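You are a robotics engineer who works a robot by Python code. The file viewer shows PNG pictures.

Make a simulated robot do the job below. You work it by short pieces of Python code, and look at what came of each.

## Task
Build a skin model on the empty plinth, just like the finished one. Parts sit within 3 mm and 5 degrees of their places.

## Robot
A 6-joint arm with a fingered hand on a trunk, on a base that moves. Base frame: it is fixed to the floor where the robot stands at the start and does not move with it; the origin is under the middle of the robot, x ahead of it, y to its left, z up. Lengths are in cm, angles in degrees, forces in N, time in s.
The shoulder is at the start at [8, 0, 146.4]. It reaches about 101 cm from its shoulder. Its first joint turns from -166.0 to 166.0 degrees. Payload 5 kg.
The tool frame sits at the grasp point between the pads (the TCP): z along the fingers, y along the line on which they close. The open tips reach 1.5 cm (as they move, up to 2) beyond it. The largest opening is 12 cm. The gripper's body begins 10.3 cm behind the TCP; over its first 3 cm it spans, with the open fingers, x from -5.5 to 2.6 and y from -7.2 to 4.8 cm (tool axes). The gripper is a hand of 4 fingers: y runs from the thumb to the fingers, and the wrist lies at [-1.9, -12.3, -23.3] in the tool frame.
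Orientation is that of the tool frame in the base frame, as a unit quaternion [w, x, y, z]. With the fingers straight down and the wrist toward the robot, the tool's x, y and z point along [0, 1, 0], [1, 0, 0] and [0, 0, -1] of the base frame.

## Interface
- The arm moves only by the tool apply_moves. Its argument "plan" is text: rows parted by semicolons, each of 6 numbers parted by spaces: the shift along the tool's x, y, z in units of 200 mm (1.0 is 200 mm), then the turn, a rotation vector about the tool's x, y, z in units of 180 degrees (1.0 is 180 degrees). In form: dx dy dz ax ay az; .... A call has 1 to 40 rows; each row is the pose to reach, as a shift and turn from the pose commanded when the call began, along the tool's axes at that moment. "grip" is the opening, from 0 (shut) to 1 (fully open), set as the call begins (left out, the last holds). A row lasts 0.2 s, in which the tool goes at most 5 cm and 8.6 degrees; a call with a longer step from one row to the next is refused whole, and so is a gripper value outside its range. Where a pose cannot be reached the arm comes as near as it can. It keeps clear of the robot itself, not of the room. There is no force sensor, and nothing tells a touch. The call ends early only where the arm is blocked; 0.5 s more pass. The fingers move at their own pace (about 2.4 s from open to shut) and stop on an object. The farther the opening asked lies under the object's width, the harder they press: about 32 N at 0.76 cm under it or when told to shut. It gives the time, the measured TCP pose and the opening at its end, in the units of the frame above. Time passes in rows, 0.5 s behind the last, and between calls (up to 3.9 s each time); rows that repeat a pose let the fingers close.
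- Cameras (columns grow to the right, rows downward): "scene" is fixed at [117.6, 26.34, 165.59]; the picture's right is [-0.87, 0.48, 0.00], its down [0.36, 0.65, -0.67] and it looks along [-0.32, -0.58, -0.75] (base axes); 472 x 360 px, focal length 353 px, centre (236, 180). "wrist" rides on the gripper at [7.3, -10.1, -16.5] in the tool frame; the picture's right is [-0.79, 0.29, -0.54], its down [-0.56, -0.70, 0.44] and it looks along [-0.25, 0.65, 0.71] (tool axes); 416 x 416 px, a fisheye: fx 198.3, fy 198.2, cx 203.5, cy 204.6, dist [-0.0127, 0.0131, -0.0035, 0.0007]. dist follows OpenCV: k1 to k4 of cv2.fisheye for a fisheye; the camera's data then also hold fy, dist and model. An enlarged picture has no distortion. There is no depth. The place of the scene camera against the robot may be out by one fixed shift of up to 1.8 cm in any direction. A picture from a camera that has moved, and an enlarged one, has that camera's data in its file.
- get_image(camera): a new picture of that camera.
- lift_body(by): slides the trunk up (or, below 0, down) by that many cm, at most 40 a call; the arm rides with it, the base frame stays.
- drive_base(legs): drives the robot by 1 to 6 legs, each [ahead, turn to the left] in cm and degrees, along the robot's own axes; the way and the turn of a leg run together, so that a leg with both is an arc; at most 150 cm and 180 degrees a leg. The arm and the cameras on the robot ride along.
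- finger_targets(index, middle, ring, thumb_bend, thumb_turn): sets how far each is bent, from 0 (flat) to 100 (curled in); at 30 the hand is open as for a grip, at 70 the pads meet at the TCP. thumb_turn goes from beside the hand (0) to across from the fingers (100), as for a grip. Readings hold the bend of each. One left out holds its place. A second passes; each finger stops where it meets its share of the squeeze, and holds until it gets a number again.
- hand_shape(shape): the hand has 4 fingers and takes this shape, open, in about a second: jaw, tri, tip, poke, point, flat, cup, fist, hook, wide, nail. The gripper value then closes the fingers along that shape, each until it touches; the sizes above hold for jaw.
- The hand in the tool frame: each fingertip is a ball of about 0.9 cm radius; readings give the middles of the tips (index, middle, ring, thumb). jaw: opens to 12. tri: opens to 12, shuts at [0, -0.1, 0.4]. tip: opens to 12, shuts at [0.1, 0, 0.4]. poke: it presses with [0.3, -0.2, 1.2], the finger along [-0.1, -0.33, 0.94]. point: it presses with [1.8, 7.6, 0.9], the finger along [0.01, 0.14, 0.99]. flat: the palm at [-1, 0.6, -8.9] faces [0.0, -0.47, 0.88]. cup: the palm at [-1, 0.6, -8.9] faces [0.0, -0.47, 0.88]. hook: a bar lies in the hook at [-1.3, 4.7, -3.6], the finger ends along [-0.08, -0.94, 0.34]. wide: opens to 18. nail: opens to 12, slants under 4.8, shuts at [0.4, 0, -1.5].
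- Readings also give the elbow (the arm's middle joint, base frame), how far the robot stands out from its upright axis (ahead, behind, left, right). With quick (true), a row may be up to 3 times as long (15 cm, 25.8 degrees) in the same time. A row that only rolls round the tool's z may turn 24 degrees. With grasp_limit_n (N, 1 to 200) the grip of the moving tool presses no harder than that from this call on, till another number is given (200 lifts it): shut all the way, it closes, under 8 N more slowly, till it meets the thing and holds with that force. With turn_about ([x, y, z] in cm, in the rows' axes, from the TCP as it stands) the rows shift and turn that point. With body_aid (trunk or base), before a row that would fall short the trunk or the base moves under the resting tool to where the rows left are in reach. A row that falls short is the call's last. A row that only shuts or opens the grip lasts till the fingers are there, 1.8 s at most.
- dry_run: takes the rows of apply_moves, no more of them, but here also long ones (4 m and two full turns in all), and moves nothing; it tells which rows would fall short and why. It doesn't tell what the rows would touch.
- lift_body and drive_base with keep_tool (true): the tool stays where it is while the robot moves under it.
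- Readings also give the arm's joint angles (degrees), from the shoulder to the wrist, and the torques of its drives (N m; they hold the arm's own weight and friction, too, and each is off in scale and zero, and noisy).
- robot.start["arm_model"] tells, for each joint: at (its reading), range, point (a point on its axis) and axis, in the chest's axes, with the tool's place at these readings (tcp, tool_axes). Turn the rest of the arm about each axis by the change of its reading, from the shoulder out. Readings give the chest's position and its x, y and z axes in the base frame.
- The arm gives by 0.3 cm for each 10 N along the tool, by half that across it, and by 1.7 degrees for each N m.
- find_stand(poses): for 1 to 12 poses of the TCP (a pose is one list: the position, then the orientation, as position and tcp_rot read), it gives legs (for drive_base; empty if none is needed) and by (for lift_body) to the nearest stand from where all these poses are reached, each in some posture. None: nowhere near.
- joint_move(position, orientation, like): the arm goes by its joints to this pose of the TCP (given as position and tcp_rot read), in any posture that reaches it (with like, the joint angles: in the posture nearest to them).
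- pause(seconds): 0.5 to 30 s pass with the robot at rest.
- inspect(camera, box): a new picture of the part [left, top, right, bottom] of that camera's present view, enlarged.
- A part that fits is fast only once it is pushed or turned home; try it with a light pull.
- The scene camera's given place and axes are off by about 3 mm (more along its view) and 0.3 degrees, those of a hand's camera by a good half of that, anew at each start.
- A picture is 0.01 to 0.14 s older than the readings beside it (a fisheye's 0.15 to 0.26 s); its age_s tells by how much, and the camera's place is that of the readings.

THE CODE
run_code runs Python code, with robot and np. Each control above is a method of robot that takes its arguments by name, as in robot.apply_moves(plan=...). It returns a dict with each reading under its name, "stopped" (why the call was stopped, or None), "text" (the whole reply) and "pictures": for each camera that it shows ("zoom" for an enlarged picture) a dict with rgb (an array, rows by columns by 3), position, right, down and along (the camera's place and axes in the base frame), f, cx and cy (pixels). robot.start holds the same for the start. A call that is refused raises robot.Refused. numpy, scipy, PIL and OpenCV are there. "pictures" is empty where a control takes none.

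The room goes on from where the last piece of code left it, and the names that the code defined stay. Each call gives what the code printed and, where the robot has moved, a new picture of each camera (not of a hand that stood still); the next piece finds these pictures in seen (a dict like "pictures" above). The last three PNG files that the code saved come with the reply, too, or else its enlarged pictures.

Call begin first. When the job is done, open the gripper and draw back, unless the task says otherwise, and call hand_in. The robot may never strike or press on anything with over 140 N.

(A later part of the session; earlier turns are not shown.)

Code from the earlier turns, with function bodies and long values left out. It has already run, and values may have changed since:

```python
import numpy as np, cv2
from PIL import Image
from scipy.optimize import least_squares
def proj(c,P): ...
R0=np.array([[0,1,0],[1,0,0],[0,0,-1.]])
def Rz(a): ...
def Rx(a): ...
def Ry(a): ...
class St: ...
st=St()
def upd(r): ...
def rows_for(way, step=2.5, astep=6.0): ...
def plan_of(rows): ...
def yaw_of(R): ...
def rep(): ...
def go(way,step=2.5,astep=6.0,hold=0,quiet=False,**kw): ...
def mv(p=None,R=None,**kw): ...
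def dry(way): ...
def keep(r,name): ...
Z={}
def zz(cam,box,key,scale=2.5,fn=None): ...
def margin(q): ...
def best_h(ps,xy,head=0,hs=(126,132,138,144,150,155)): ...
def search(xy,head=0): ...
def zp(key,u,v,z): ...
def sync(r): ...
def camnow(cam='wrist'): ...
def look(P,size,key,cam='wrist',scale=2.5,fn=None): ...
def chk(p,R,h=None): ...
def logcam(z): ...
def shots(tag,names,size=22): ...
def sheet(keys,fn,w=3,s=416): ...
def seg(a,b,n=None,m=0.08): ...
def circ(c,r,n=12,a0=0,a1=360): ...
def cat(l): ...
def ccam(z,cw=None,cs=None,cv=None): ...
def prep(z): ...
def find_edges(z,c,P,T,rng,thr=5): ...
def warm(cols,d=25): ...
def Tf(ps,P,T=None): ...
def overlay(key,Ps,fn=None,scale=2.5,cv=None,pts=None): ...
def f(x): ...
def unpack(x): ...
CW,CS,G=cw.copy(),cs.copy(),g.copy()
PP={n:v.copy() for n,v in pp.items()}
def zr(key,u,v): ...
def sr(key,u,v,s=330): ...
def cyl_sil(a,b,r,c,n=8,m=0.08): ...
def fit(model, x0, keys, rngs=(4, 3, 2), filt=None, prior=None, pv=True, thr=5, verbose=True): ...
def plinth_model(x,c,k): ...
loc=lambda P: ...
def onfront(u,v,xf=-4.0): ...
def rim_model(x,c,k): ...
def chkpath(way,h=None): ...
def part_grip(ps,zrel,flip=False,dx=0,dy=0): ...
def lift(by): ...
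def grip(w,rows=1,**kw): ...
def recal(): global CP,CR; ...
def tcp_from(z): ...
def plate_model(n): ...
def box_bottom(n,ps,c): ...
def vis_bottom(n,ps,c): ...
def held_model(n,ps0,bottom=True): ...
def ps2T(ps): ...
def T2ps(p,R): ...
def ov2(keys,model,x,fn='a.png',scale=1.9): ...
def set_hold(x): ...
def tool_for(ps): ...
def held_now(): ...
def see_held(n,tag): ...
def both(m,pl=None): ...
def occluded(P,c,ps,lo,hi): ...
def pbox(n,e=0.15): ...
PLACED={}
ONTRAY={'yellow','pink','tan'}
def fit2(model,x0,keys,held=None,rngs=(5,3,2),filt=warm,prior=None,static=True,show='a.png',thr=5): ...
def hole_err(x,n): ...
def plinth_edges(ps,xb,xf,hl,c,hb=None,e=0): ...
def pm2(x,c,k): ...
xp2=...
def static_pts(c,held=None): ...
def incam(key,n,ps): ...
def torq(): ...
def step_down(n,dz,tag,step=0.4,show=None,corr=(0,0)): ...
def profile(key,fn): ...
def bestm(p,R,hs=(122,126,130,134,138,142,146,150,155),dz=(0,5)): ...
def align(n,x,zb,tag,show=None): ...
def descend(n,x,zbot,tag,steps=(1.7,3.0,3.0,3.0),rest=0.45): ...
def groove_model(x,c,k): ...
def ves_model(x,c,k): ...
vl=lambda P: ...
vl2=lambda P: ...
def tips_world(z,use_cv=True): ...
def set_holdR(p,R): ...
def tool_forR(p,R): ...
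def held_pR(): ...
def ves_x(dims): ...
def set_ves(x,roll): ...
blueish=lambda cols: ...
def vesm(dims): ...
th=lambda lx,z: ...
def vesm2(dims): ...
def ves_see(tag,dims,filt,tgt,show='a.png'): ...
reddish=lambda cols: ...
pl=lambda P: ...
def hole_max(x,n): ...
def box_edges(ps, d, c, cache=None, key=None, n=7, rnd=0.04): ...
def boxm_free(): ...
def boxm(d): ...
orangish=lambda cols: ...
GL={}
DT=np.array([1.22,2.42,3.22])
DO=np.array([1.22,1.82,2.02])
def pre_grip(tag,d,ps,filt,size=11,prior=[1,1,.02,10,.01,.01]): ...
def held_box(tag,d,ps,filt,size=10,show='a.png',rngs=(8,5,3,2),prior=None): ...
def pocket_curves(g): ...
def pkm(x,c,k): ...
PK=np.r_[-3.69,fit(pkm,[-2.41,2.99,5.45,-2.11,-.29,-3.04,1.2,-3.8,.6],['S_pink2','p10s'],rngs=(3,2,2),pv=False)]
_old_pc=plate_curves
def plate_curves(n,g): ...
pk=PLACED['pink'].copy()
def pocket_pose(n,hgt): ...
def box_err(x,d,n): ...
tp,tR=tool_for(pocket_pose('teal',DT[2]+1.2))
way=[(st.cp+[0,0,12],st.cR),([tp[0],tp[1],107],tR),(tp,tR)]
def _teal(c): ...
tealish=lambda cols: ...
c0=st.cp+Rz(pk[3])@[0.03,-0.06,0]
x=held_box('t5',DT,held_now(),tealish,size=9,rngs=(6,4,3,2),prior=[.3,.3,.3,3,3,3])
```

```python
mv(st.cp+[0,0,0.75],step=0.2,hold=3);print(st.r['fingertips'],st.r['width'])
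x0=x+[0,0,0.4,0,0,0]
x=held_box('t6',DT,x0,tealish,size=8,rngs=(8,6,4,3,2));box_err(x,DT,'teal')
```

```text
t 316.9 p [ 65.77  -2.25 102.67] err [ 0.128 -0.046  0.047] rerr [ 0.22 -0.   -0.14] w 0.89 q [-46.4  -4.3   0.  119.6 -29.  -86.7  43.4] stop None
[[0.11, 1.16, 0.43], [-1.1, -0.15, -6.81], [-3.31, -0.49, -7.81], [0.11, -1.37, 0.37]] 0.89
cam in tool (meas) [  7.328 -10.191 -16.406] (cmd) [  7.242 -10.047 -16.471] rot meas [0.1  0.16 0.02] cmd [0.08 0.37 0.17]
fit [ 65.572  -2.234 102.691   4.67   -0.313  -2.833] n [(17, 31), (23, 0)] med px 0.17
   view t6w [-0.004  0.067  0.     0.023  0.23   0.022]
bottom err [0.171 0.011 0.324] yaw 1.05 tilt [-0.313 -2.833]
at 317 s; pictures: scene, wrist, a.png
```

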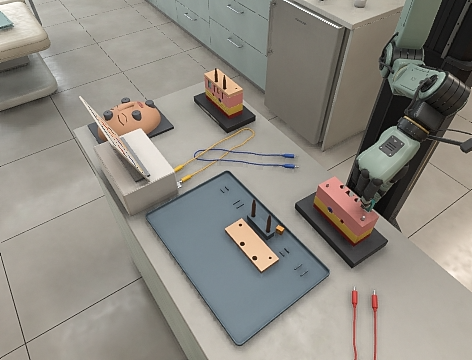

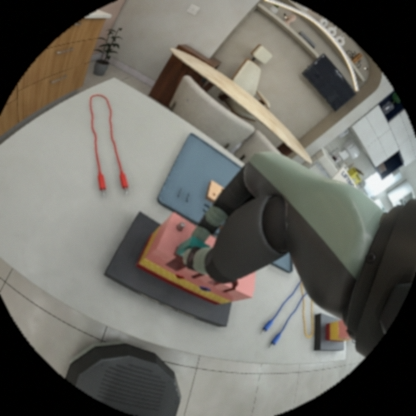

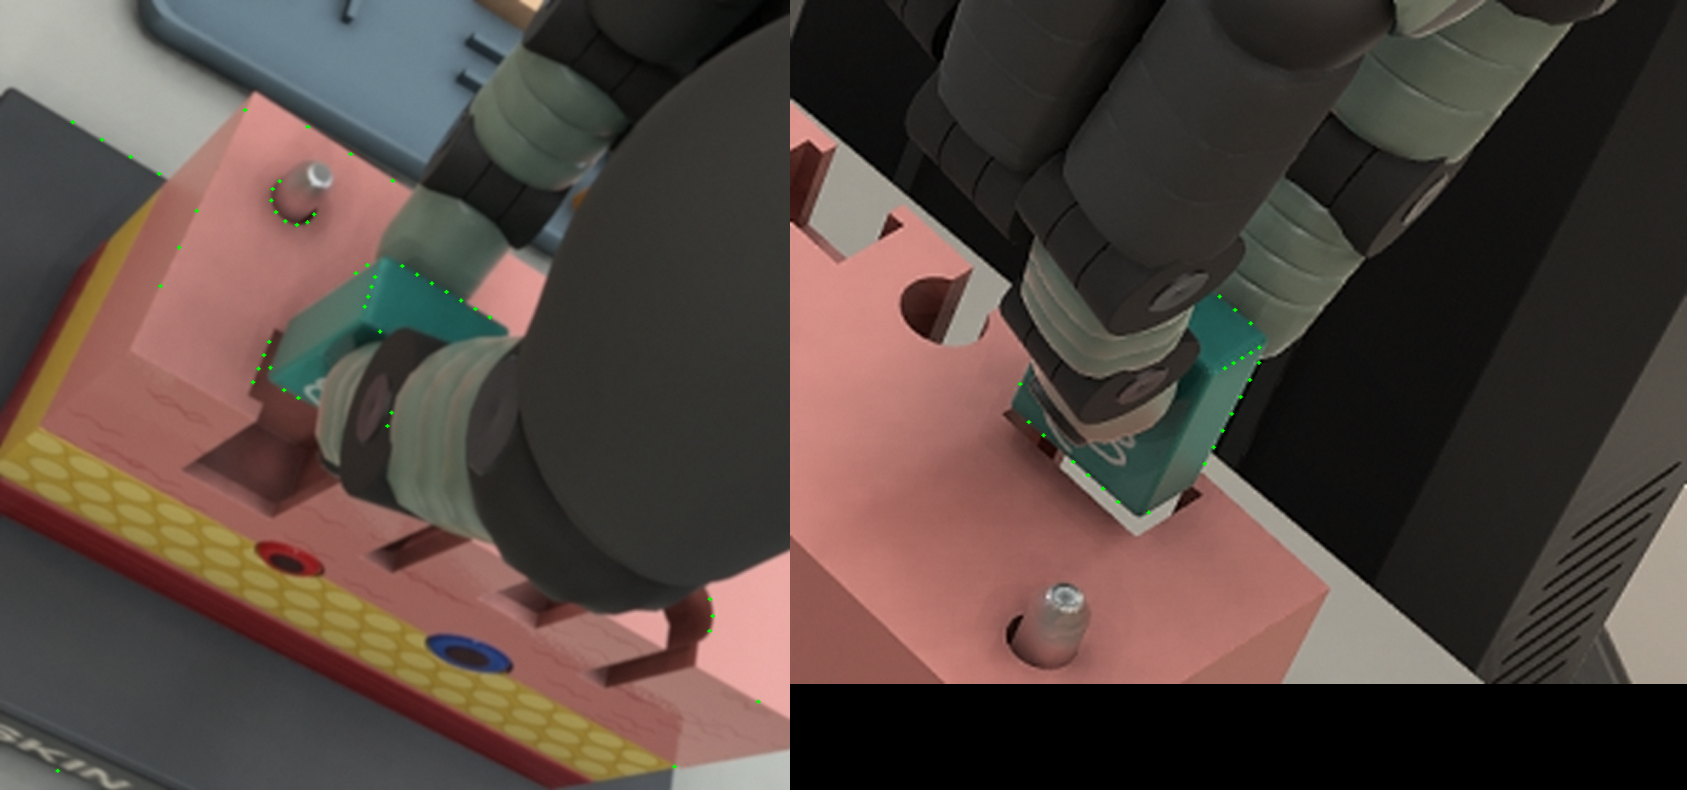

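```python
def fit3(models,x0,keys,rngs=(5,3,2),prior=None,show='a.png',hide=None,nshow=2,thr=5):
    # models: list of (fn(x,c,k)->P,T , filter); wrist pictures from one pose share their pose error; plinth and tray parts are static
    x0=np.array(x0,float);nx=len(x0);x=np.r_[x0,np.zeros(6)]
    cam=lambda x,k:ccam(Z[k],cv=x[nx:] if Z[k]['cam']=='wrist' else None)
    for rng in rngs:
        M={}
        for k in keys:
            c=cam(x,k);L=[]
            for fn,filt in models:
                P,T=fn(x[:nx],c,k);rr=rng*max(1,Z[k]['f']/np.linalg.norm(P.mean(0)-c['position'])/40)
                q,nn,ok,cols=find_edges(Z[k],c,P,T,rr,thr)
                if filt: ok&=filt(cols)
                L.append((q,nn,ok))
            if Z[k]['cam']=='wrist':
                Ps,Ts=plinth_edges(xp2[:4],*xp2[4:7],c,*xp2[9:11])
                for n in ONTRAY: Ps,Ts=cat([(Ps,Ts),Tf(PP[n],*plate_curves(n,G))])
                ok=np.ones(len(Ps),bool)
                for n,v in PLACED.items(): ok&=~occluded(Ps,c,v,*pbox(n,0.1))
                qs,ns,oks,_=find_edges(Z[k],c,Ps,Ts,min(rng,3),12);oks&=ok;S=(Ps[oks],qs[oks],ns[oks])
            else: S=(np.zeros((0,3)),None,None)
            M[k]=(L,S)
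        def res(x):
            o=[]
            for k in keys:
                c=cam(x,k);L,S=M[k]
                for (fn,_),(q,nn,ok) in zip(models,L): o.append((((proj(c,fn(x[:nx],c,k)[0])-q)*nn).sum(1))[ok]/0.45)
                if len(S[0])>1:o.append(((proj(c,S[0])-S[1])*S[2]).sum(1)/0.5)
            o=np.concatenate(o);o=np.sign(o)*1.5*np.sqrt(np.log1p((o/1.5)**2))
            pr=[x[nx:]/np.r_[[.08]*3,[.1]*3]]
            if prior is not None:pr.append((x[:nx]-x0)/np.array(prior))
            return np.concatenate([o]+pr)
        s=least_squares(res,x,max_nfev=25);x=s.x
    print('fit',x[:nx],'n',{k:[int(l[2].sum()) for l in M[k][0]]+[len(M[k][1][0])] for k in keys},'med',round(np.median(abs(s.fun))*.45,2),'cv',x[nx:])
    for k in keys: Z[k]['cv']=x[nx:] if Z[k]['cam']=='wrist' else None
    if show:
        ims=[overlay(k,np.vstack([fn(x[:nx],cam(x,k),k)[0][l[2]] for (fn,_),l in zip(models,M[k][0])]+[M[k][1][0]]),scale=1.9,cv=Z[k]['cv']) for k in keys[:nshow]];h=max(i.shape[0] for i in ims)
        Image.fromarray(np.hstack([np.pad(i,((0,h-i.shape[0]),(0,0),(0,0))) for i in ims])).save(show)
    return x[:nx]
def _teal(c): return (c[:,1]-c[:,0]>0.10*c[:,1])&(c[:,2]-c[:,0]>0.035*c[:,1])&(c[:,1]>=c[:,2])
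def _pink(c): return (c[:,0]>1.22*c[:,1])&(c[:,1]<1.35*c[:,2])
pinkish=lambda cols:(_pink(cols[0])|_pink(cols[1]))&~(_teal(cols[0])|_teal(cols[1]))
def gland_see(tag,n,ps,show='a.png',prior=[.3,.3,.3,4,4,4],rngs=(5,3,2,2)):
    global pk
    d,filt=(DT,tealish) if n=='teal' else (DO,orangish)
    c=ps[:3]+[0,0,-d[2]*0.7]
    logcam(look(c,9,tag+'w',fn='tmp.jpg'));look(c,9,tag+'s',cam='scene',fn='tmp.jpg');look(Tf(pk,np.array([-1,0,-3.])),24,tag+'W',fn='tmp.jpg');look(Tf(pk,np.array([-1,0,0.])),18,tag+'S',cam='scene',fn='tmp.jpg')
    bm=boxm(d);none=(np.array([[0,0,-1000.]]*2),np.array([[1.,0,0]]*2))
    x=fit3([(lambda x,c,k:bm(x[:6],c,k),filt),(lambda x,c,k:Tf(np.r_[x[6:8],99.16,x[8]],*plate_curves('pink',G)),pinkish)],np.r_[ps,pk[:2],pk[3]],[tag+'w',tag+'s',tag+'W',tag+'S'],prior=list(prior)+[.05,.05,.4],rngs=rngs,show=show)
    pk=np.r_[x[6:8],99.16,x[8],0,0];PLACED['pink']=pk.copy();e=box_err(x[:6],d,n);return x[:6],e
x,e=gland_see('t6','teal',x,show=None)
set_hold(x);mv(*tool_for(pocket_pose('teal',DT[2]+0.18)),step=0.2,astep=0.6,hold=3)
x,e=gland_see('t7','teal',held_now())
```

```text
cam in tool (meas) [  7.328 -10.191 -16.406] (cmd) [  7.242 -10.047 -16.471] rot meas [0.1  0.16 0.02] cmd [0.08 0.37 0.17]
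fit [ 65.585  -2.235 102.701   4.554  -0.319  -2.547  68.874  -6.275   3.552] n {'t6w': [21, 25, 4], 't6s': [23, 51, 0], 't6W': [22, 38, 70], 't6S': [23, 94, 0]} med 0.17 cv [ 0.063  0.058 -0.014  0.044  0.084  0.008]
bottom err [0.153 0.007 0.324] yaw 1.0 tilt [-0.319 -2.547]
in hand [-0.029 -0.054 -0.081] [-0.542  0.636  1.917]
t 318.6 p [ 65.62  -2.33 102.53] err [-0.01  -0.091  0.05 ] rerr [ 0.01 -0.27 -0.18] w 0.89 q [-45.5  -3.3   0.  119.2 -27.3 -88.8  43.2] stop None
cam in tool (meas) [  7.344 -10.074 -16.4  ] (cmd) [  7.284 -10.142 -16.403] rot meas [ 0.08 -0.11 -0.06] cmd [-0.19 -0.11  0.11]
fit [ 65.55   -2.293 102.562   3.818  -0.155  -0.243  68.874  -6.277   3.552] n {'t7w': [25, 24, 4], 't7s': [21, 51, 0], 't7W': [22, 34, 68], 't7S': [24, 94, 0]} med 0.16 cv [ 0.062  0.054 -0.019  0.057 -0.125  0.169]
bottom err [-0.014 -0.029  0.182] yaw 0.27 tilt [-0.155 -0.243]
at 319 s; pictures: scene, wrist, a.png
```

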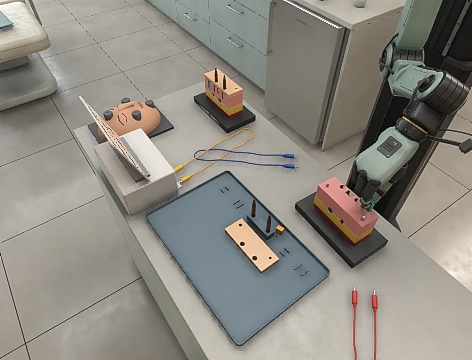

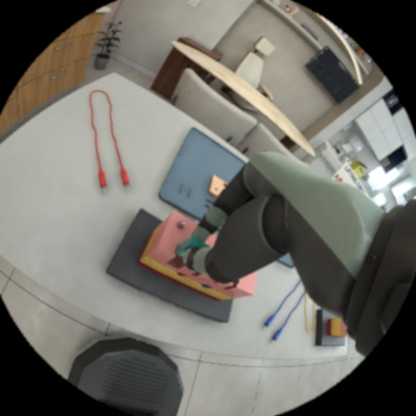

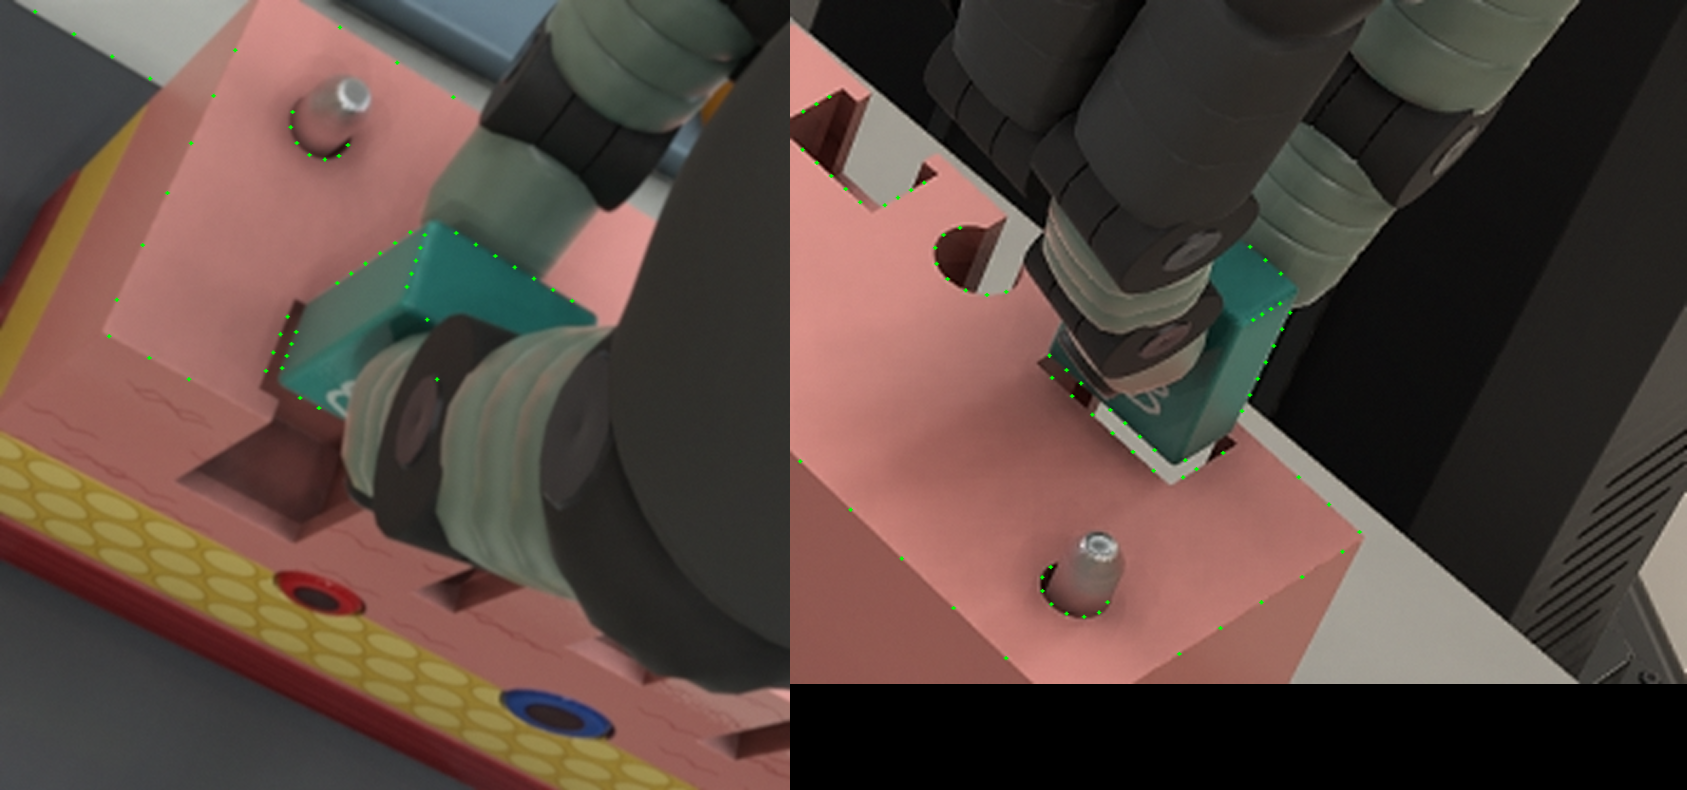

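```python
set_hold(x)
mv(st.cp+Rz(pk[3])@[0.0,0.04,-0.42],step=0.1,hold=3);print(st.r['fingertips'])
x,e=gland_see('t8','teal',held_now())
```

```text
in hand [-0.051 -0.081 -0.084] [-0.706  0.401  2.185]
t 320.3 p [ 65.7   -2.25 102.01] err [ 0.073 -0.051 -0.05 ] rerr [ 0.01 -0.27 -0.18] w 1.06 q [-45.5  -3.4   0.  118.6 -27.4 -88.1  43.6] stop None
[[0.18, 1.38, 0.55], [-1.1, -0.15, -6.81], [-3.31, -0.49, -7.81], [0.11, -1.39, 0.28]]
cam in tool (meas) [  7.156 -10.138 -16.442] (cmd) [  7.133 -10.124 -16.344] rot meas [ 0.06  0.14 -0.12] cmd [-0.21  0.14  0.05]
fit [ 65.612  -2.259 102.128   3.98   -0.301   2.465  68.875  -6.28    3.534] n {'t8w': [19, 24, 3], 't8s': [19, 52, 0], 't8W': [27, 30, 70], 't8S': [22, 87, 0]} med 0.17 cv [ 0.009 -0.023 -0.099  0.034  0.002  0.078]
bottom err [-0.105  0.004 -0.249] yaw 0.45 tilt [-0.301  2.465]
at 320 s; pictures: scene, wrist, a.png
```

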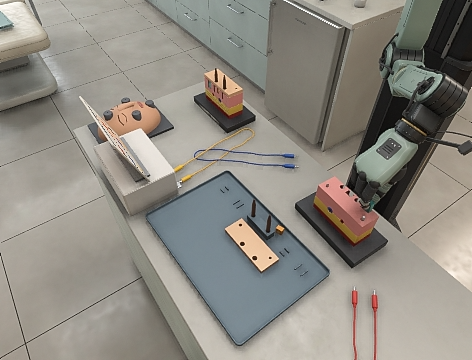

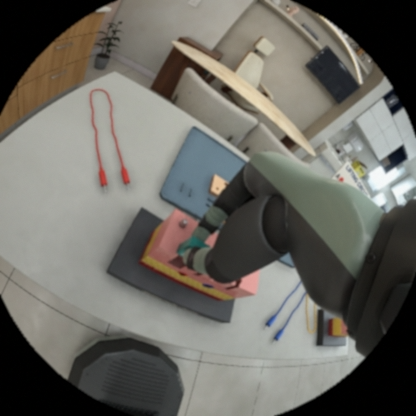

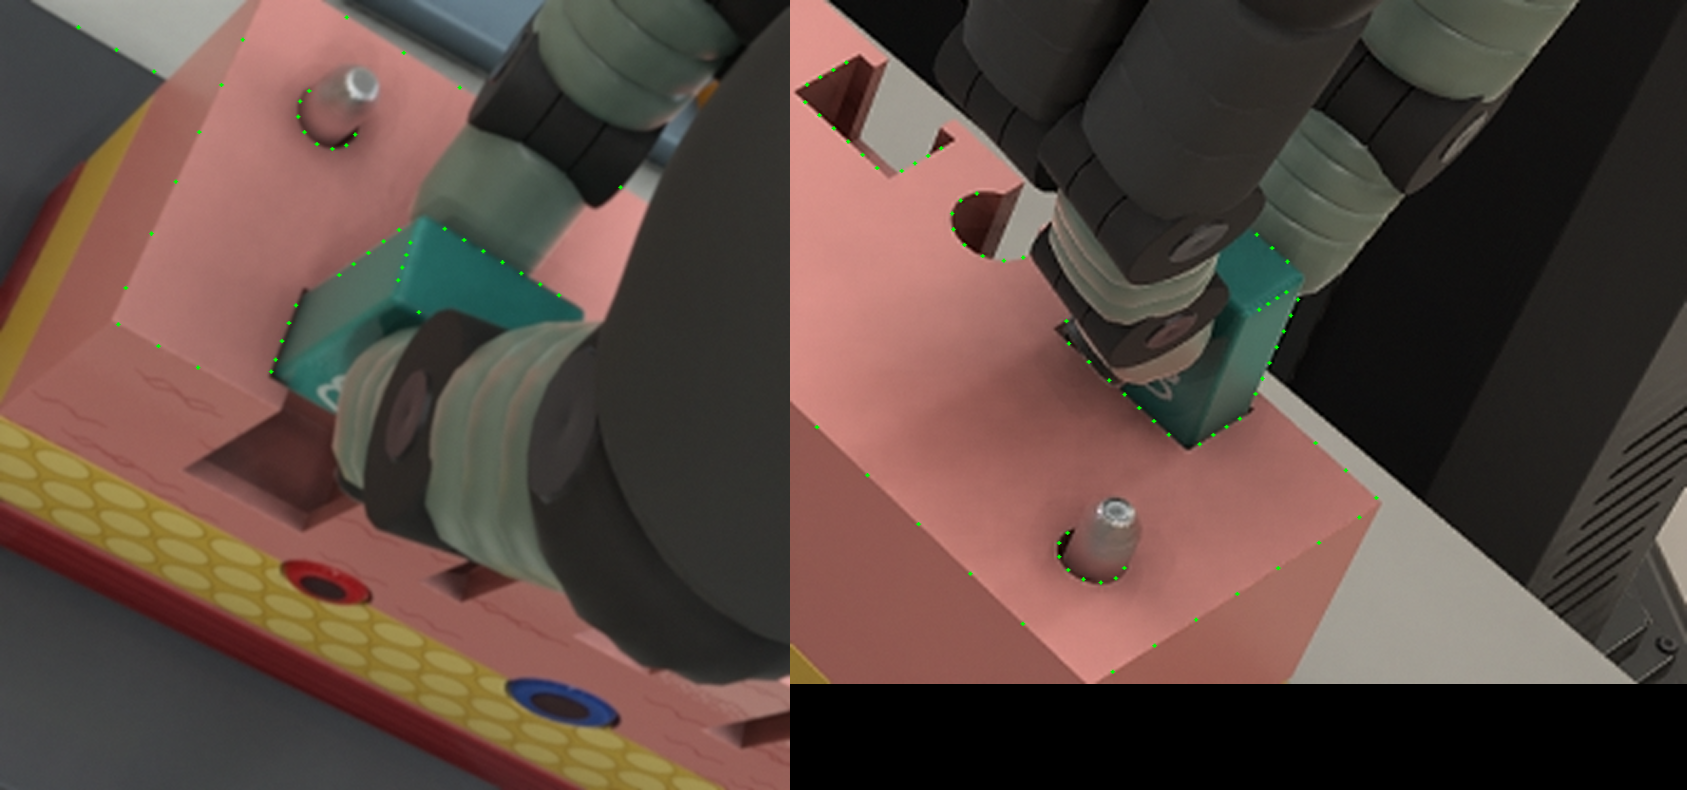

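```python
mv(st.cp+Rz(pk[3])@[-0.03,0,-1.28],step=0.15,hold=2);print(st.r['fingertips'])
tc=pocket_pose('teal',0)[:3]
look(tc,9,'t9w',fn='b.png',scale=2)
grip(2.6,rows=3)
mv(st.cp+[0,0,4],step=0.8,hold=2)
look(tc-[0,0,1],10,'t10w',scale=2);look(tc,9,'t10s',cam='scene',scale=2)
```

```text
t 322.6 p [ 65.73  -2.33 100.72] err [ 0.133 -0.129 -0.06 ] rerr [ 0.01 -0.27 -0.18] w 1.07 q [-45.5  -4.    0.  117.  -27.4 -86.2  44.5] stop None
[[0.18, 1.38, 0.55], [-1.1, -0.15, -6.81], [-3.31, -0.49, -7.81], [0.02, -1.38, 0.29]]
w 2.45 tips [[0.03, 2.15, 0.46], [-1.13, -0.54, -5.62], [-3.32, -0.75, -6.6], [-0.02, -2.22, 0.35]] bend [61.0, 93.0, 95.0, 62.0, 100.0]
t 326.0 p [ 65.65  -2.36 104.68] err [ 0.053 -0.159 -0.1  ] rerr [ 0.01 -0.27 -0.18] w 2.45 q [-45.5  -2.    0.  122.  -27.4 -92.3  41.4] stop None
at 326 s; pictures: scene, wrist, b.png, t10w.png, t10s.png
```

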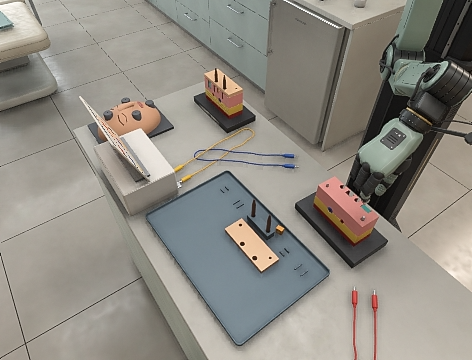

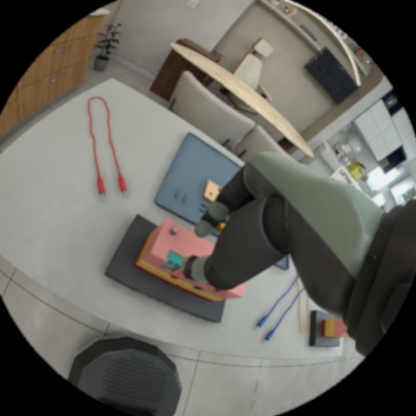

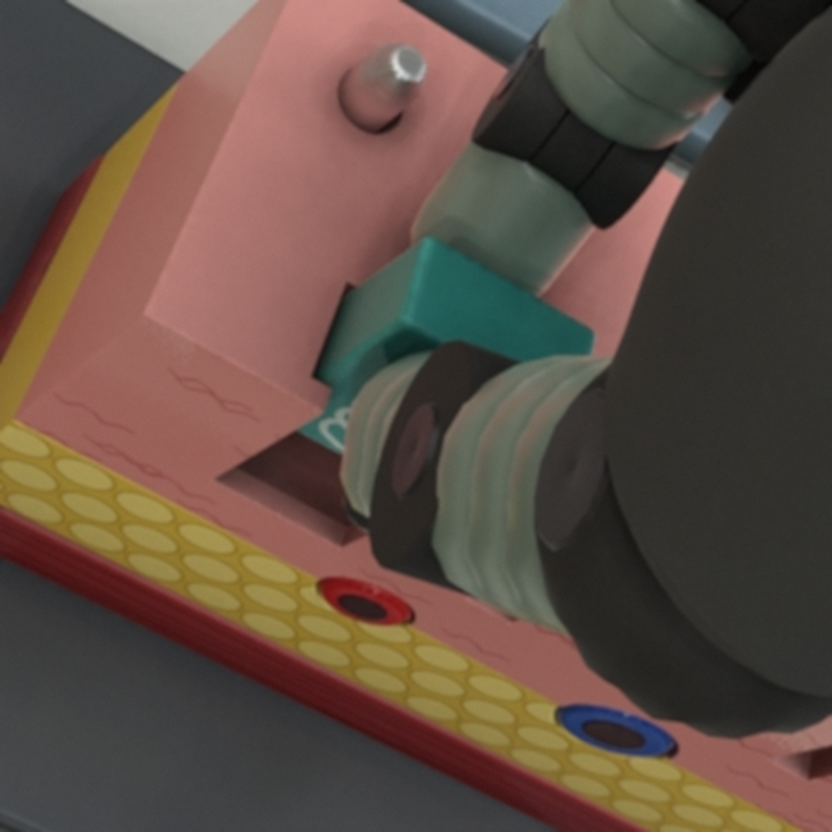

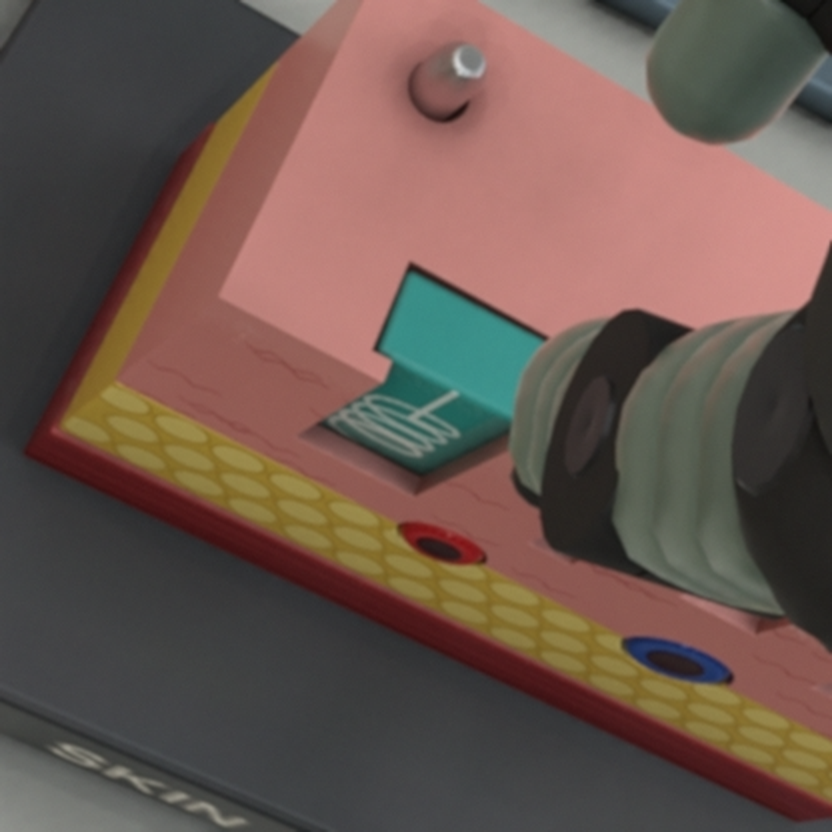

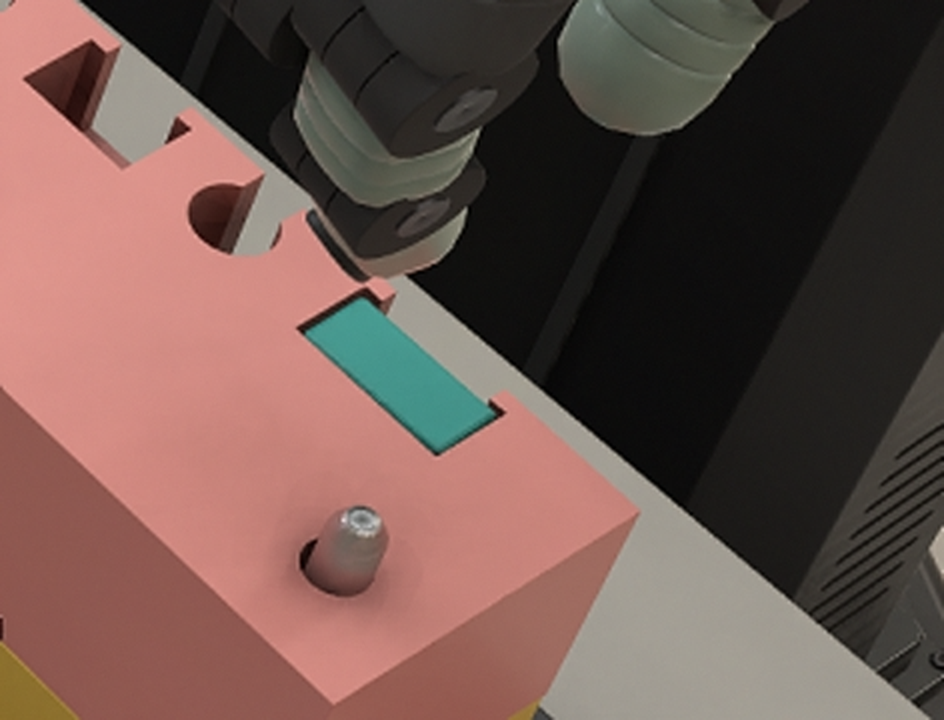

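```python
go_=np.r_[GL['orange'][:4],0,0]
Ro=Rz(go_[3]-90)@R0@Ry(10)
bc=Tf(go_,np.array([-0.12,0,-0.5]));po=bc-Ro@[0.1,0,0.42];print(po)
print([ (h,chk(po,Ro,h)[1:],chk(po+[0,0,9],Ro,h)[1:]) for h in (145,150,155)])
for d,yaw in (([96,-20],10),([96,-26],20),([93,-27],25),([90,0],25),([92,-27],40)):
    R=Rz(yaw-90)@R0@Ry(10);print(d,yaw,chk([*d,90.3],R)[1:],chk([*d,99],R)[1:],chk([*d,90.3],Rz(yaw)@R0)[1:])
```

```text
[ 82.27  -12.147  90.302]
[(145, (np.float64(0.0), np.float64(14.5)), (np.float64(0.0), np.float64(3.7))), (150, (np.float64(0.0), np.float64(20.8)), (np.float64(0.0), np.float64(9.6))), (155, (np.float64(0.0), np.float64(27.5)), (np.float64(0.0), np.float64(15.7)))]
[96, -20] 10 (np.float64(0.0), np.float64(16.1)) (np.float64(0.0), np.float64(23.7)) (np.float64(0.0), np.float64(31.4))
[96, -26] 20 (np.float64(0.0), np.float64(25.4)) (np.float64(0.0), np.float64(29.6)) (np.float64(0.0), np.float64(30.8))
[93, -27] 25 (np.float64(0.0), np.float64(31.7)) (np.float64(0.0), np.float64(29.9)) (np.float64(0.0), np.float64(33.9))
[90, 0] 25 (np.float64(0.0), np.float64(8.3)) (np.float64(0.0), np.float64(23.6)) (np.float64(0.0), np.float64(30.5))
[92, -27] 40 (np.float64(0.0), np.float64(35.9)) (np.float64(0.0), np.float64(36.8)) (np.float64(0.0), np.float64(32.2))
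at 326 s; pictures: none, as the robot has not moved
```

```python
way=[([68,-6,108],Rz(0)@R0),([82,-12,106],Rz(-35)@R0@Ry(10)),([po[0],po[1],102],Ro)]
if chkpath(way):
    go(way,grip=2.7/12,hold=1);mv(po+[0,0,2.3],step=0.8,hold=3);print(st.r['fingertips'])
    x,rel=pre_grip('o1',DO,go_,orangish,size=12)
```

```text
path margin 12.5 err 0.0 end q [ -29.   16.    0.   93.  -39. -103.   91.]
t 329.5 p [ 82.22 -12.07 102.08] err [-0.05   0.077  0.08 ] rerr [ 0.32 -0.52 -0.15] w 2.62 q [ -29.2   15.9    0.    93.6  -39.2 -102.4   91.2] stop None
t 332.6 p [ 82.31 -12.13  92.61] err [0.04  0.017 0.008] rerr [ 0.18 -0.43 -0.05] w 2.62 q [-29.1  14.8   0.   79.2 -38.1 -90.2 100.8] stop None
[[0.05, 2.28, 0.46], [-1.13, -0.54, -5.62], [-3.32, -0.75, -6.6], [0.03, -2.4, 0.44]]
cam in tool (meas) [  7.196 -10.085 -16.431] (cmd) [  7.113 -10.088 -16.483] rot meas [0.15 0.04 0.04] cmd [0.12 0.5  0.09]
fit [ 82.536 -12.015  90.414  24.631   0.      0.001] n [(24, 18), (43, 0)] med px 0.13
   view o1w [ 0.014 -0.08   0.05   0.035  0.002  0.01 ]
tcp [ 82.299 -12.268  92.591] [ 0.029 -0.121 -0.011] tips rel [[-0.147 -2.408  1.73 ]
 [-0.252  2.271  1.754]]
at 333 s; pictures: scene, wrist, a.png
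```

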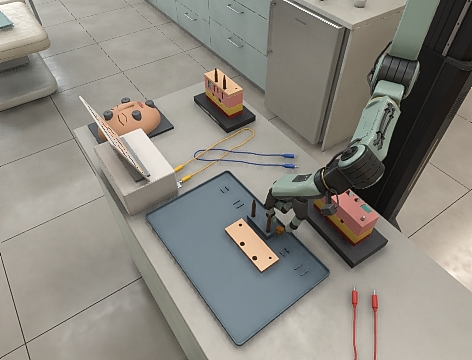

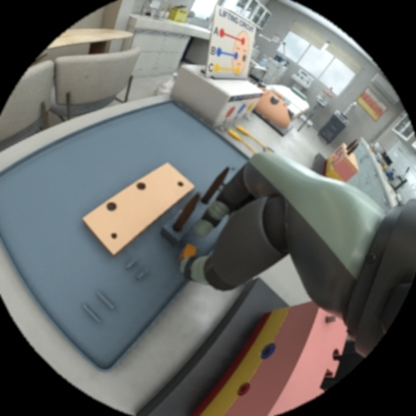

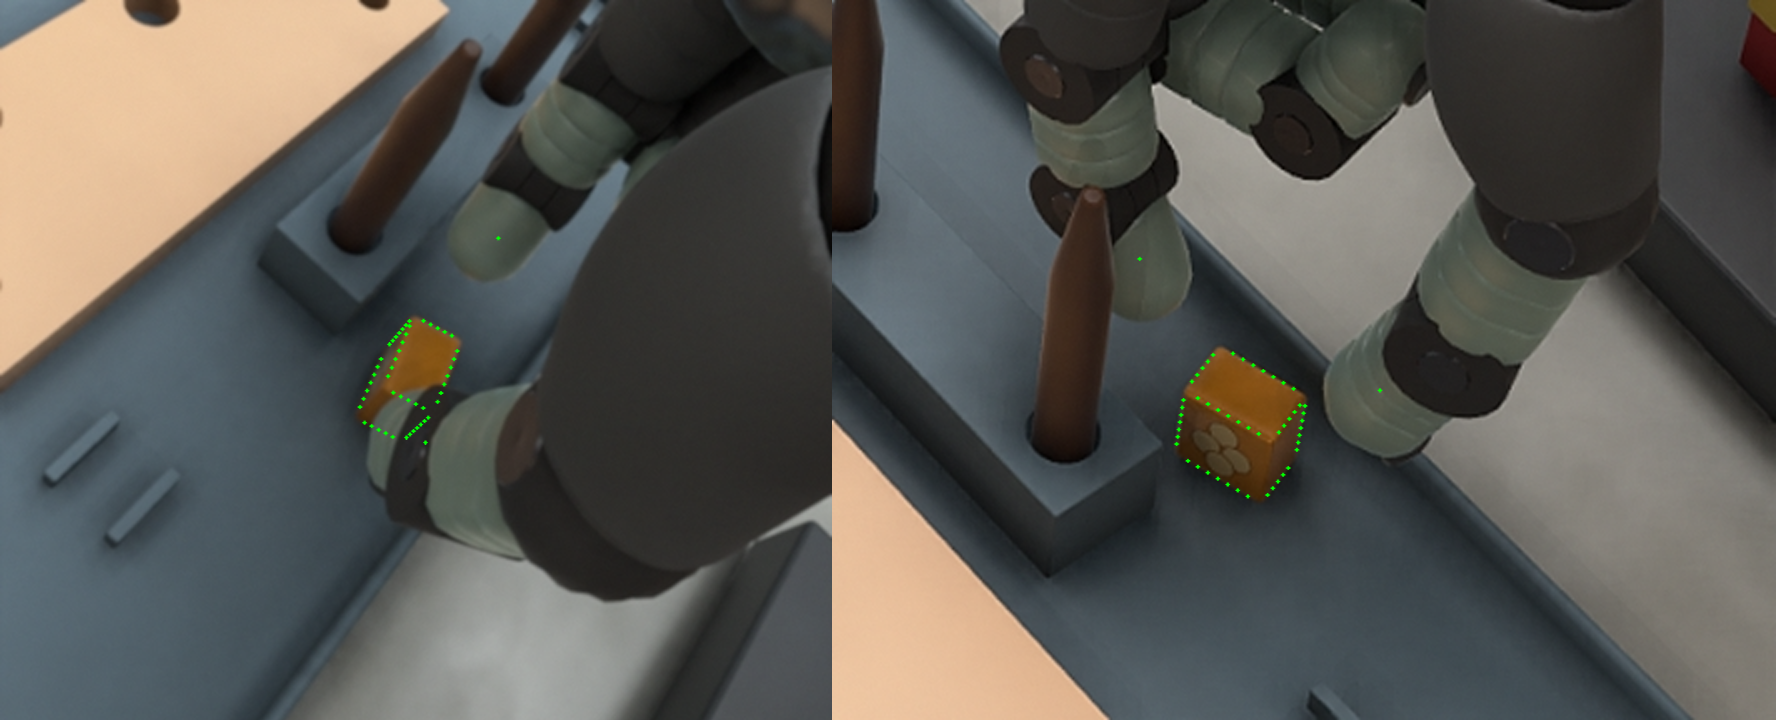

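```python
mv(st.cp+Rz(25)@[0.07,0.15,-2.3],step=0.4,hold=2)
r=grip(0,rows=4,grasp_limit_n=5);rep()
mv(st.cp+[0,0,2.6],step=0.5,hold=3);print(st.r['fingertips'],st.r['width'])
x=held_box('o2',DO,go_+[0,0,2.6,0,0,0],orangish);set_hold(x)
```

```text
t 334.5 p [ 82.41 -12.11  90.3 ] err [ 0.14  -0.129 -0.002] rerr [ 0.31 -0.52 -0.04] w 2.62 q [-29.3  15.1   0.   75.  -38.1 -87.1 103.3] stop None
w 1.27 tips [[0.21, 1.56, 0.44], [-1.08, -0.36, -6.68], [-3.31, -0.74, -7.53], [-0.02, -1.65, 0.32]] bend [64.0, 99.0, 100.0, 66.0, 100.0]
t 336.4 p [ 82.41 -12.11  90.29] err [ 0.14  -0.129 -0.012] rerr [ 0.31 -0.52 -0.04] w 1.27 q [-29.3  15.1   0.   74.9 -38.1 -87.1 103.3] stop None
t 338.4 p [ 82.32 -12.07  92.77] err [ 0.05  -0.089 -0.132] rerr [ 0.18 -0.43 -0.05] w 1.27 q [-29.2  14.8   0.   79.6 -38.1 -90.6 100.6] stop None
[[0.21, 1.56, 0.44], [-1.08, -0.36, -6.68], [-3.4, -0.6, -7.55], [-0.02, -1.65, 0.32]] 1.27
cam in tool (meas) [  7.304 -10.113 -16.574] (cmd) [  7.159 -10.016 -16.496] rot meas [ 0.07 -0.07  0.05] cmd [0.04 0.4  0.09]
fit [ 82.668 -11.839  93.172  26.217   0.479   2.746] n [(22, 12), (36, 0)] med px 0.22
   view o2w [-0.074  0.031  0.847 -0.014 -0.023  0.002]
in hand [ 0.461  0.045 -0.193] [-8.316 10.951 90.011]
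at 338 s; pictures: scene, wrist, a.png
```

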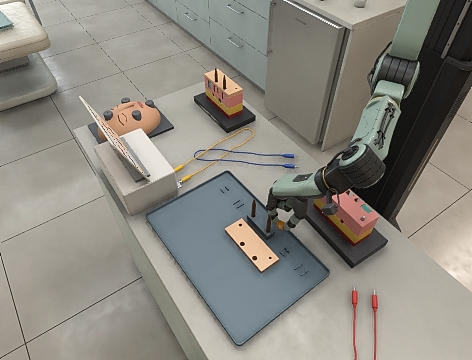

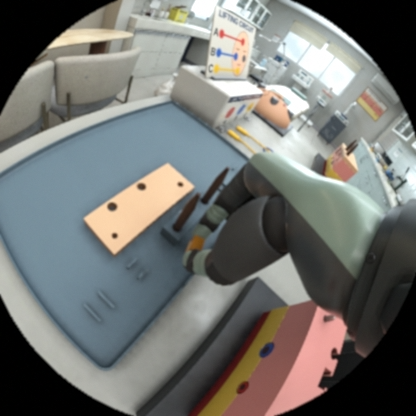

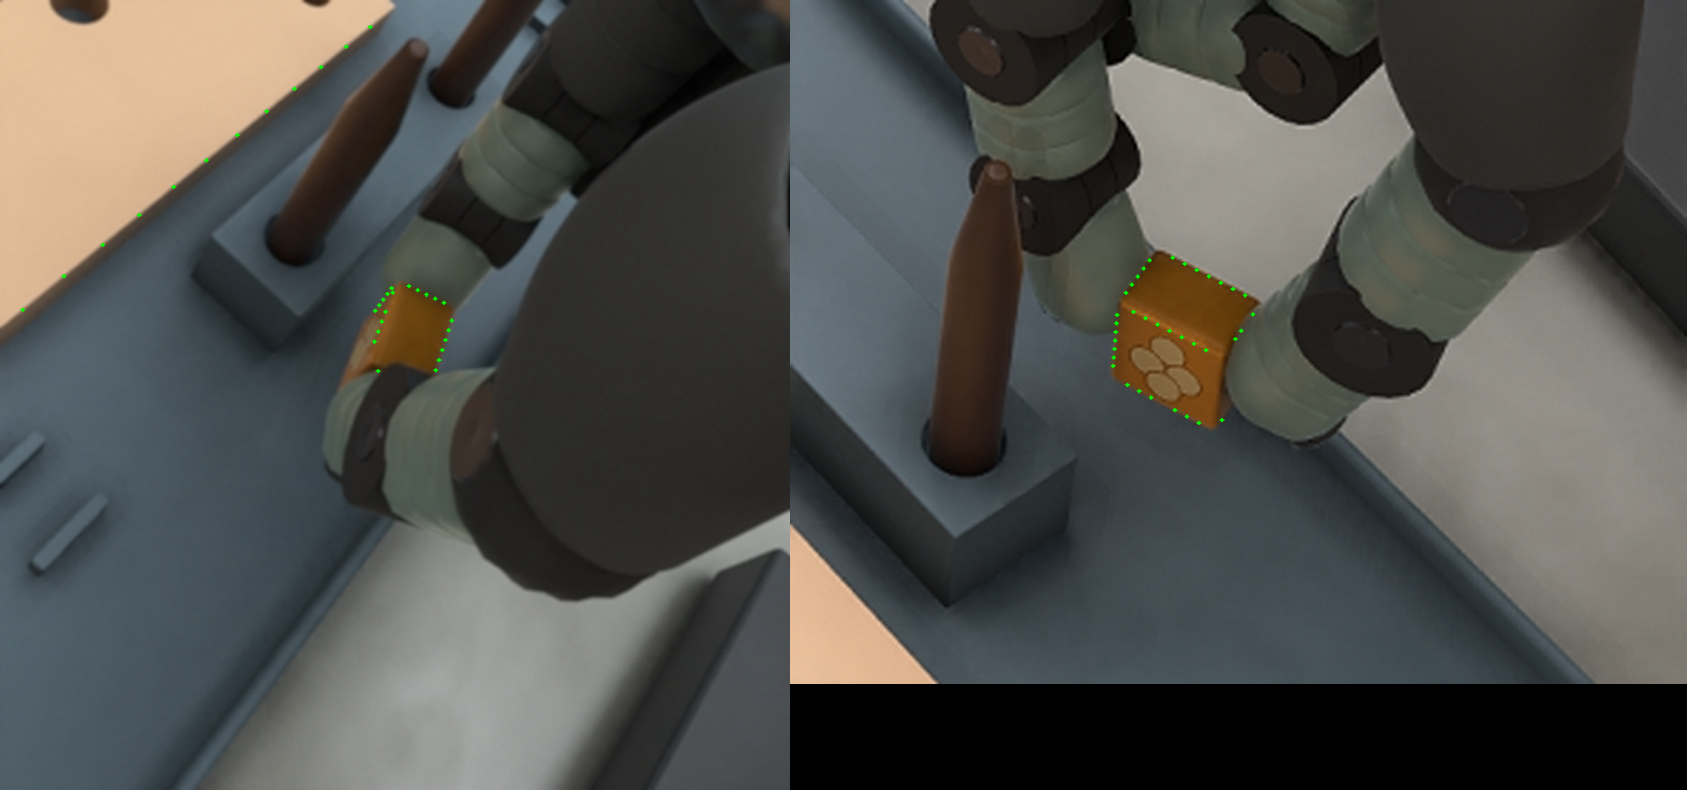

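```python
def held_box(tag,d,ps,filt,size=10,show='a.png',rngs=(6,4,3,2),prior=[.4,.4,.2,6,4,4]):
    logcam(look(ps[:3]+[0,0,-1],size+3,tag+'w',fn='tmp.jpg'));look(ps[:3]+[0,0,-1],size,tag+'s',cam='scene',fn='tmp.jpg')
    return fit3([(boxm(d),filt)],ps,[tag+'w',tag+'s'],rngs=rngs,show=show,prior=prior)
x=fit3([(boxm(DO),orangish)],go_+[0,0,2.55,0,0,0],['o2w','o2s'],rngs=(6,4,3,2),prior=[.4,.4,.1,6,4,4],show=None);set_hold(x)
dst=np.array([96,-26,90.39,18,0,0]);tp,tR=tool_for(dst+[0,0,1,0,0,0])
way=[(st.cp+[-0.3,0,9.5],st.cR),([tp[0],tp[1],102],tR),(tp,tR)]
if chkpath(way):
    go(way[:2],step=1.4,astep=4);mv(tp,step=1.0,hold=3);print(st.r['fingertips'])
    x=held_box('o3',DO,held_now(),orangish)
```

```text
fit [ 82.523 -12.004  92.866  26.85    0.681   2.371] n {'o2w': [21, 12], 'o2s': [37, 0]} med 0.26 cv [-0.014  0.046  0.102 -0.031  0.024 -0.025]
in hand [0.209 0.131 0.073] [-7.922 10.691 90.668]
path margin 11.7 err 0.0 end q [-11.  28.   0.  55. -40. -75. 101.]
t 343.3 p [ 95.76 -25.97 101.89] err [ 0.008 -0.032 -0.11 ] rerr [ 0.16 -0.32  0.05] w 1.27 q [-10.8  27.    0.   75.4 -38.3 -89.4  88.9] stop None
t 346.2 p [ 95.81 -26.02  91.3 ] err [ 0.058 -0.082 -0.115] rerr [ 0.29 -0.41  0.06] w 1.23 q [-10.8  28.3   0.   55.2 -40.1 -74.7 100.9] stop None
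[[0.21, 1.56, 0.44], [-1.08, -0.36, -6.68], [-3.4, -0.6, -7.55], [-0.03, -1.72, 0.39]]
cam in tool (meas) [  7.412 -10.273 -16.367] (cmd) [  7.279 -10.135 -16.336] rot meas [-0.08  0.05 -0.12] cmd [ 0.08  0.53 -0.13]
fit [ 96.045 -25.934  91.288  16.549   0.022  -0.482] n {'o3w': [16, 0], 'o3s': [35, 0]} med 0.33 cv [ 0.104  0.176 -0.109 -0.093  0.049 -0.005]
at 346 s; pictures: scene, wrist, a.png
```

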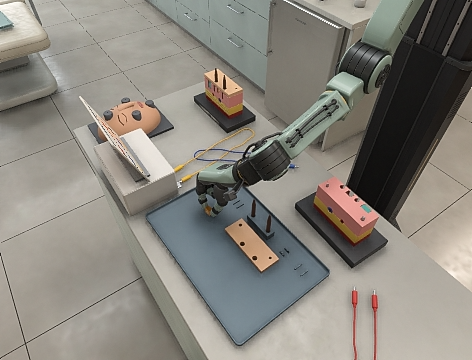

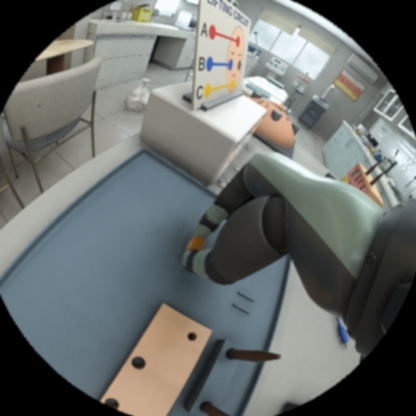

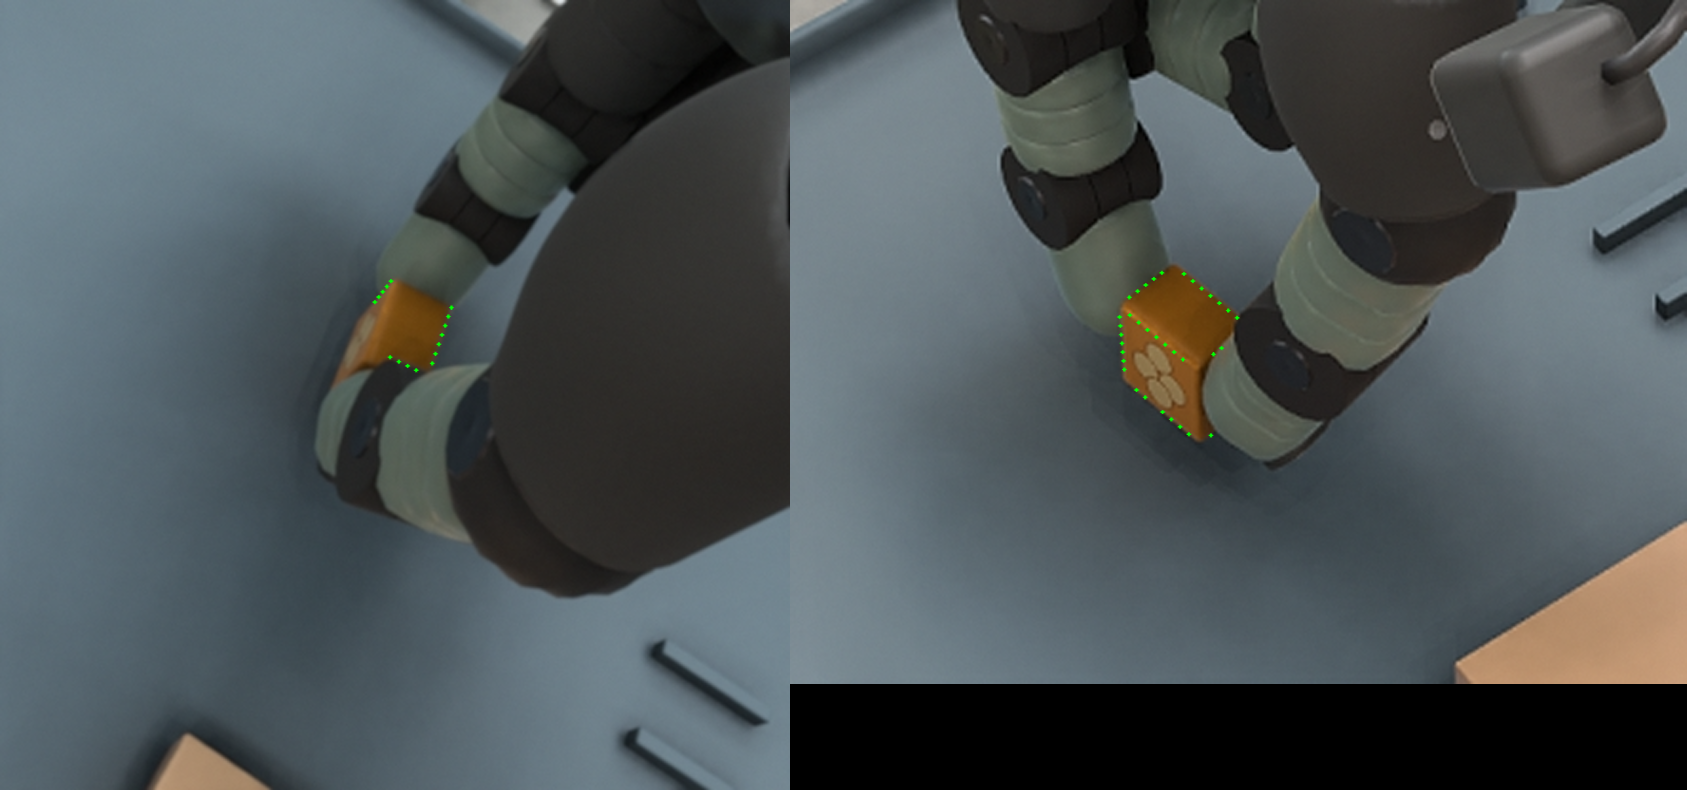

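```python
mv(st.cp-[0,0,0.92],step=0.2,hold=2)
grip(3.0,rows=3)
mv(st.cp+[0,0,11],step=1.0)
Rg=Rz(16.5)@R0
way=[([96.05,-25.93,102],Rg)]
if chkpath(way):
    go(way,astep=6,grip=2.4/12,hold=1);mv([96.05,-25.93,92.9],step=1.0,hold=3);print(st.r['fingertips'])
    def pre_grip(tag,d,ps,filt,size=11,prior=[1,1,.02,10,.01,.01],rngs=(6,4,3,2)):
        logcam(look(ps[:3]+[0,0,0],size+3,tag+'w',fn='tmp.jpg'));look(ps[:3]+[0,0,1],size,tag+'s',cam='scene',fn='tmp.jpg')
        m=boxm(d);x=fit3([(m,filt)],ps,[tag+'w',tag+'s'],rngs=rngs,prior=prior,show=None)
        tp,R,T=tips_world(Z[tag+'w']);rel=(T-x[:3])@Rz(x[3]);print('tcp',tp,tp-st.cp,'tips rel',rel[[0,3]])
        Image.fromarray(np.hstack([overlay(k,np.vstack([T[[0,3]],m(x,ccam(Z[k]),k)[0]]),scale=2,cv=Z[k]['cv'])[:720] for k in (tag+'w',tag+'s')])).save('a.png')
        return x,rel
    x,rel=pre_grip('o4',DO,np.array([96.05,-25.93,90.39,16.5,0,0]),orangish)
```

```text
t 347.7 p [ 95.95 -26.04  90.45] err [ 0.198 -0.102 -0.045] rerr [ 0.17 -0.43  0.16] w 1.23 q [-10.8  28.9   0.   52.7 -40.4 -73.2 102.2] stop None
w 2.76 tips [[0.12, 2.47, 0.5], [-1.17, -0.43, -5.75], [-3.3, -0.86, -6.51], [0.03, -2.61, 0.42]] bend [58.0, 93.0, 95.0, 61.0, 100.0]
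t 352.3 p [ 95.82 -25.89 101.42] err [ 0.068  0.048 -0.075] rerr [ 0.17 -0.43  0.16] w 2.76 q [-10.8  27.1   0.   74.4 -38.4 -88.6  89.5] stop None
path margin 30.0 err 0.0 end q [  5.  23.   0.  84.  11. -71. -17.]
t 356.0 p [ 96.15 -25.96 101.94] err [ 0.1  -0.03 -0.06] rerr [ 0.5  -0.09  0.08] w 2.38 q [  5.8  23.2   0.   83.6  11.2 -71.2 -17.3] stop None
t 358.7 p [ 96.01 -25.95  92.87] err [-0.04 -0.02 -0.03] rerr [ 0.41 -0.02  0.17] w 2.38 q [  5.7  22.3   0.   69.8  12.6 -56.8 -20.5] stop None
[[0.12, 2.11, 0.48], [-1.08, -0.43, -5.59], [-3.39, -0.85, -6.61], [-0.04, -2.16, 0.35]]
cam in tool (meas) [  7.434 -10.116 -16.574] (cmd) [  7.283 -10.222 -16.57 ] rot meas [-0.02  0.01  0.13] cmd [-0.16  0.4  -0.05]
fit [ 96.076 -25.792  90.393  17.824  -0.001  -0.001] n {'o4w': [33, 6], 'o4s': [42, 0]} med 0.18 cv [ 0.079  0.053  0.135 -0.015  0.021  0.018]
tcp [ 96.106 -25.937  92.954] [ 0.056 -0.007  0.054] tips rel [[ 2.097 -0.072  2.088]
 [-2.176 -0.136  2.204]]
at 359 s; pictures: scene, wrist, a.png
```

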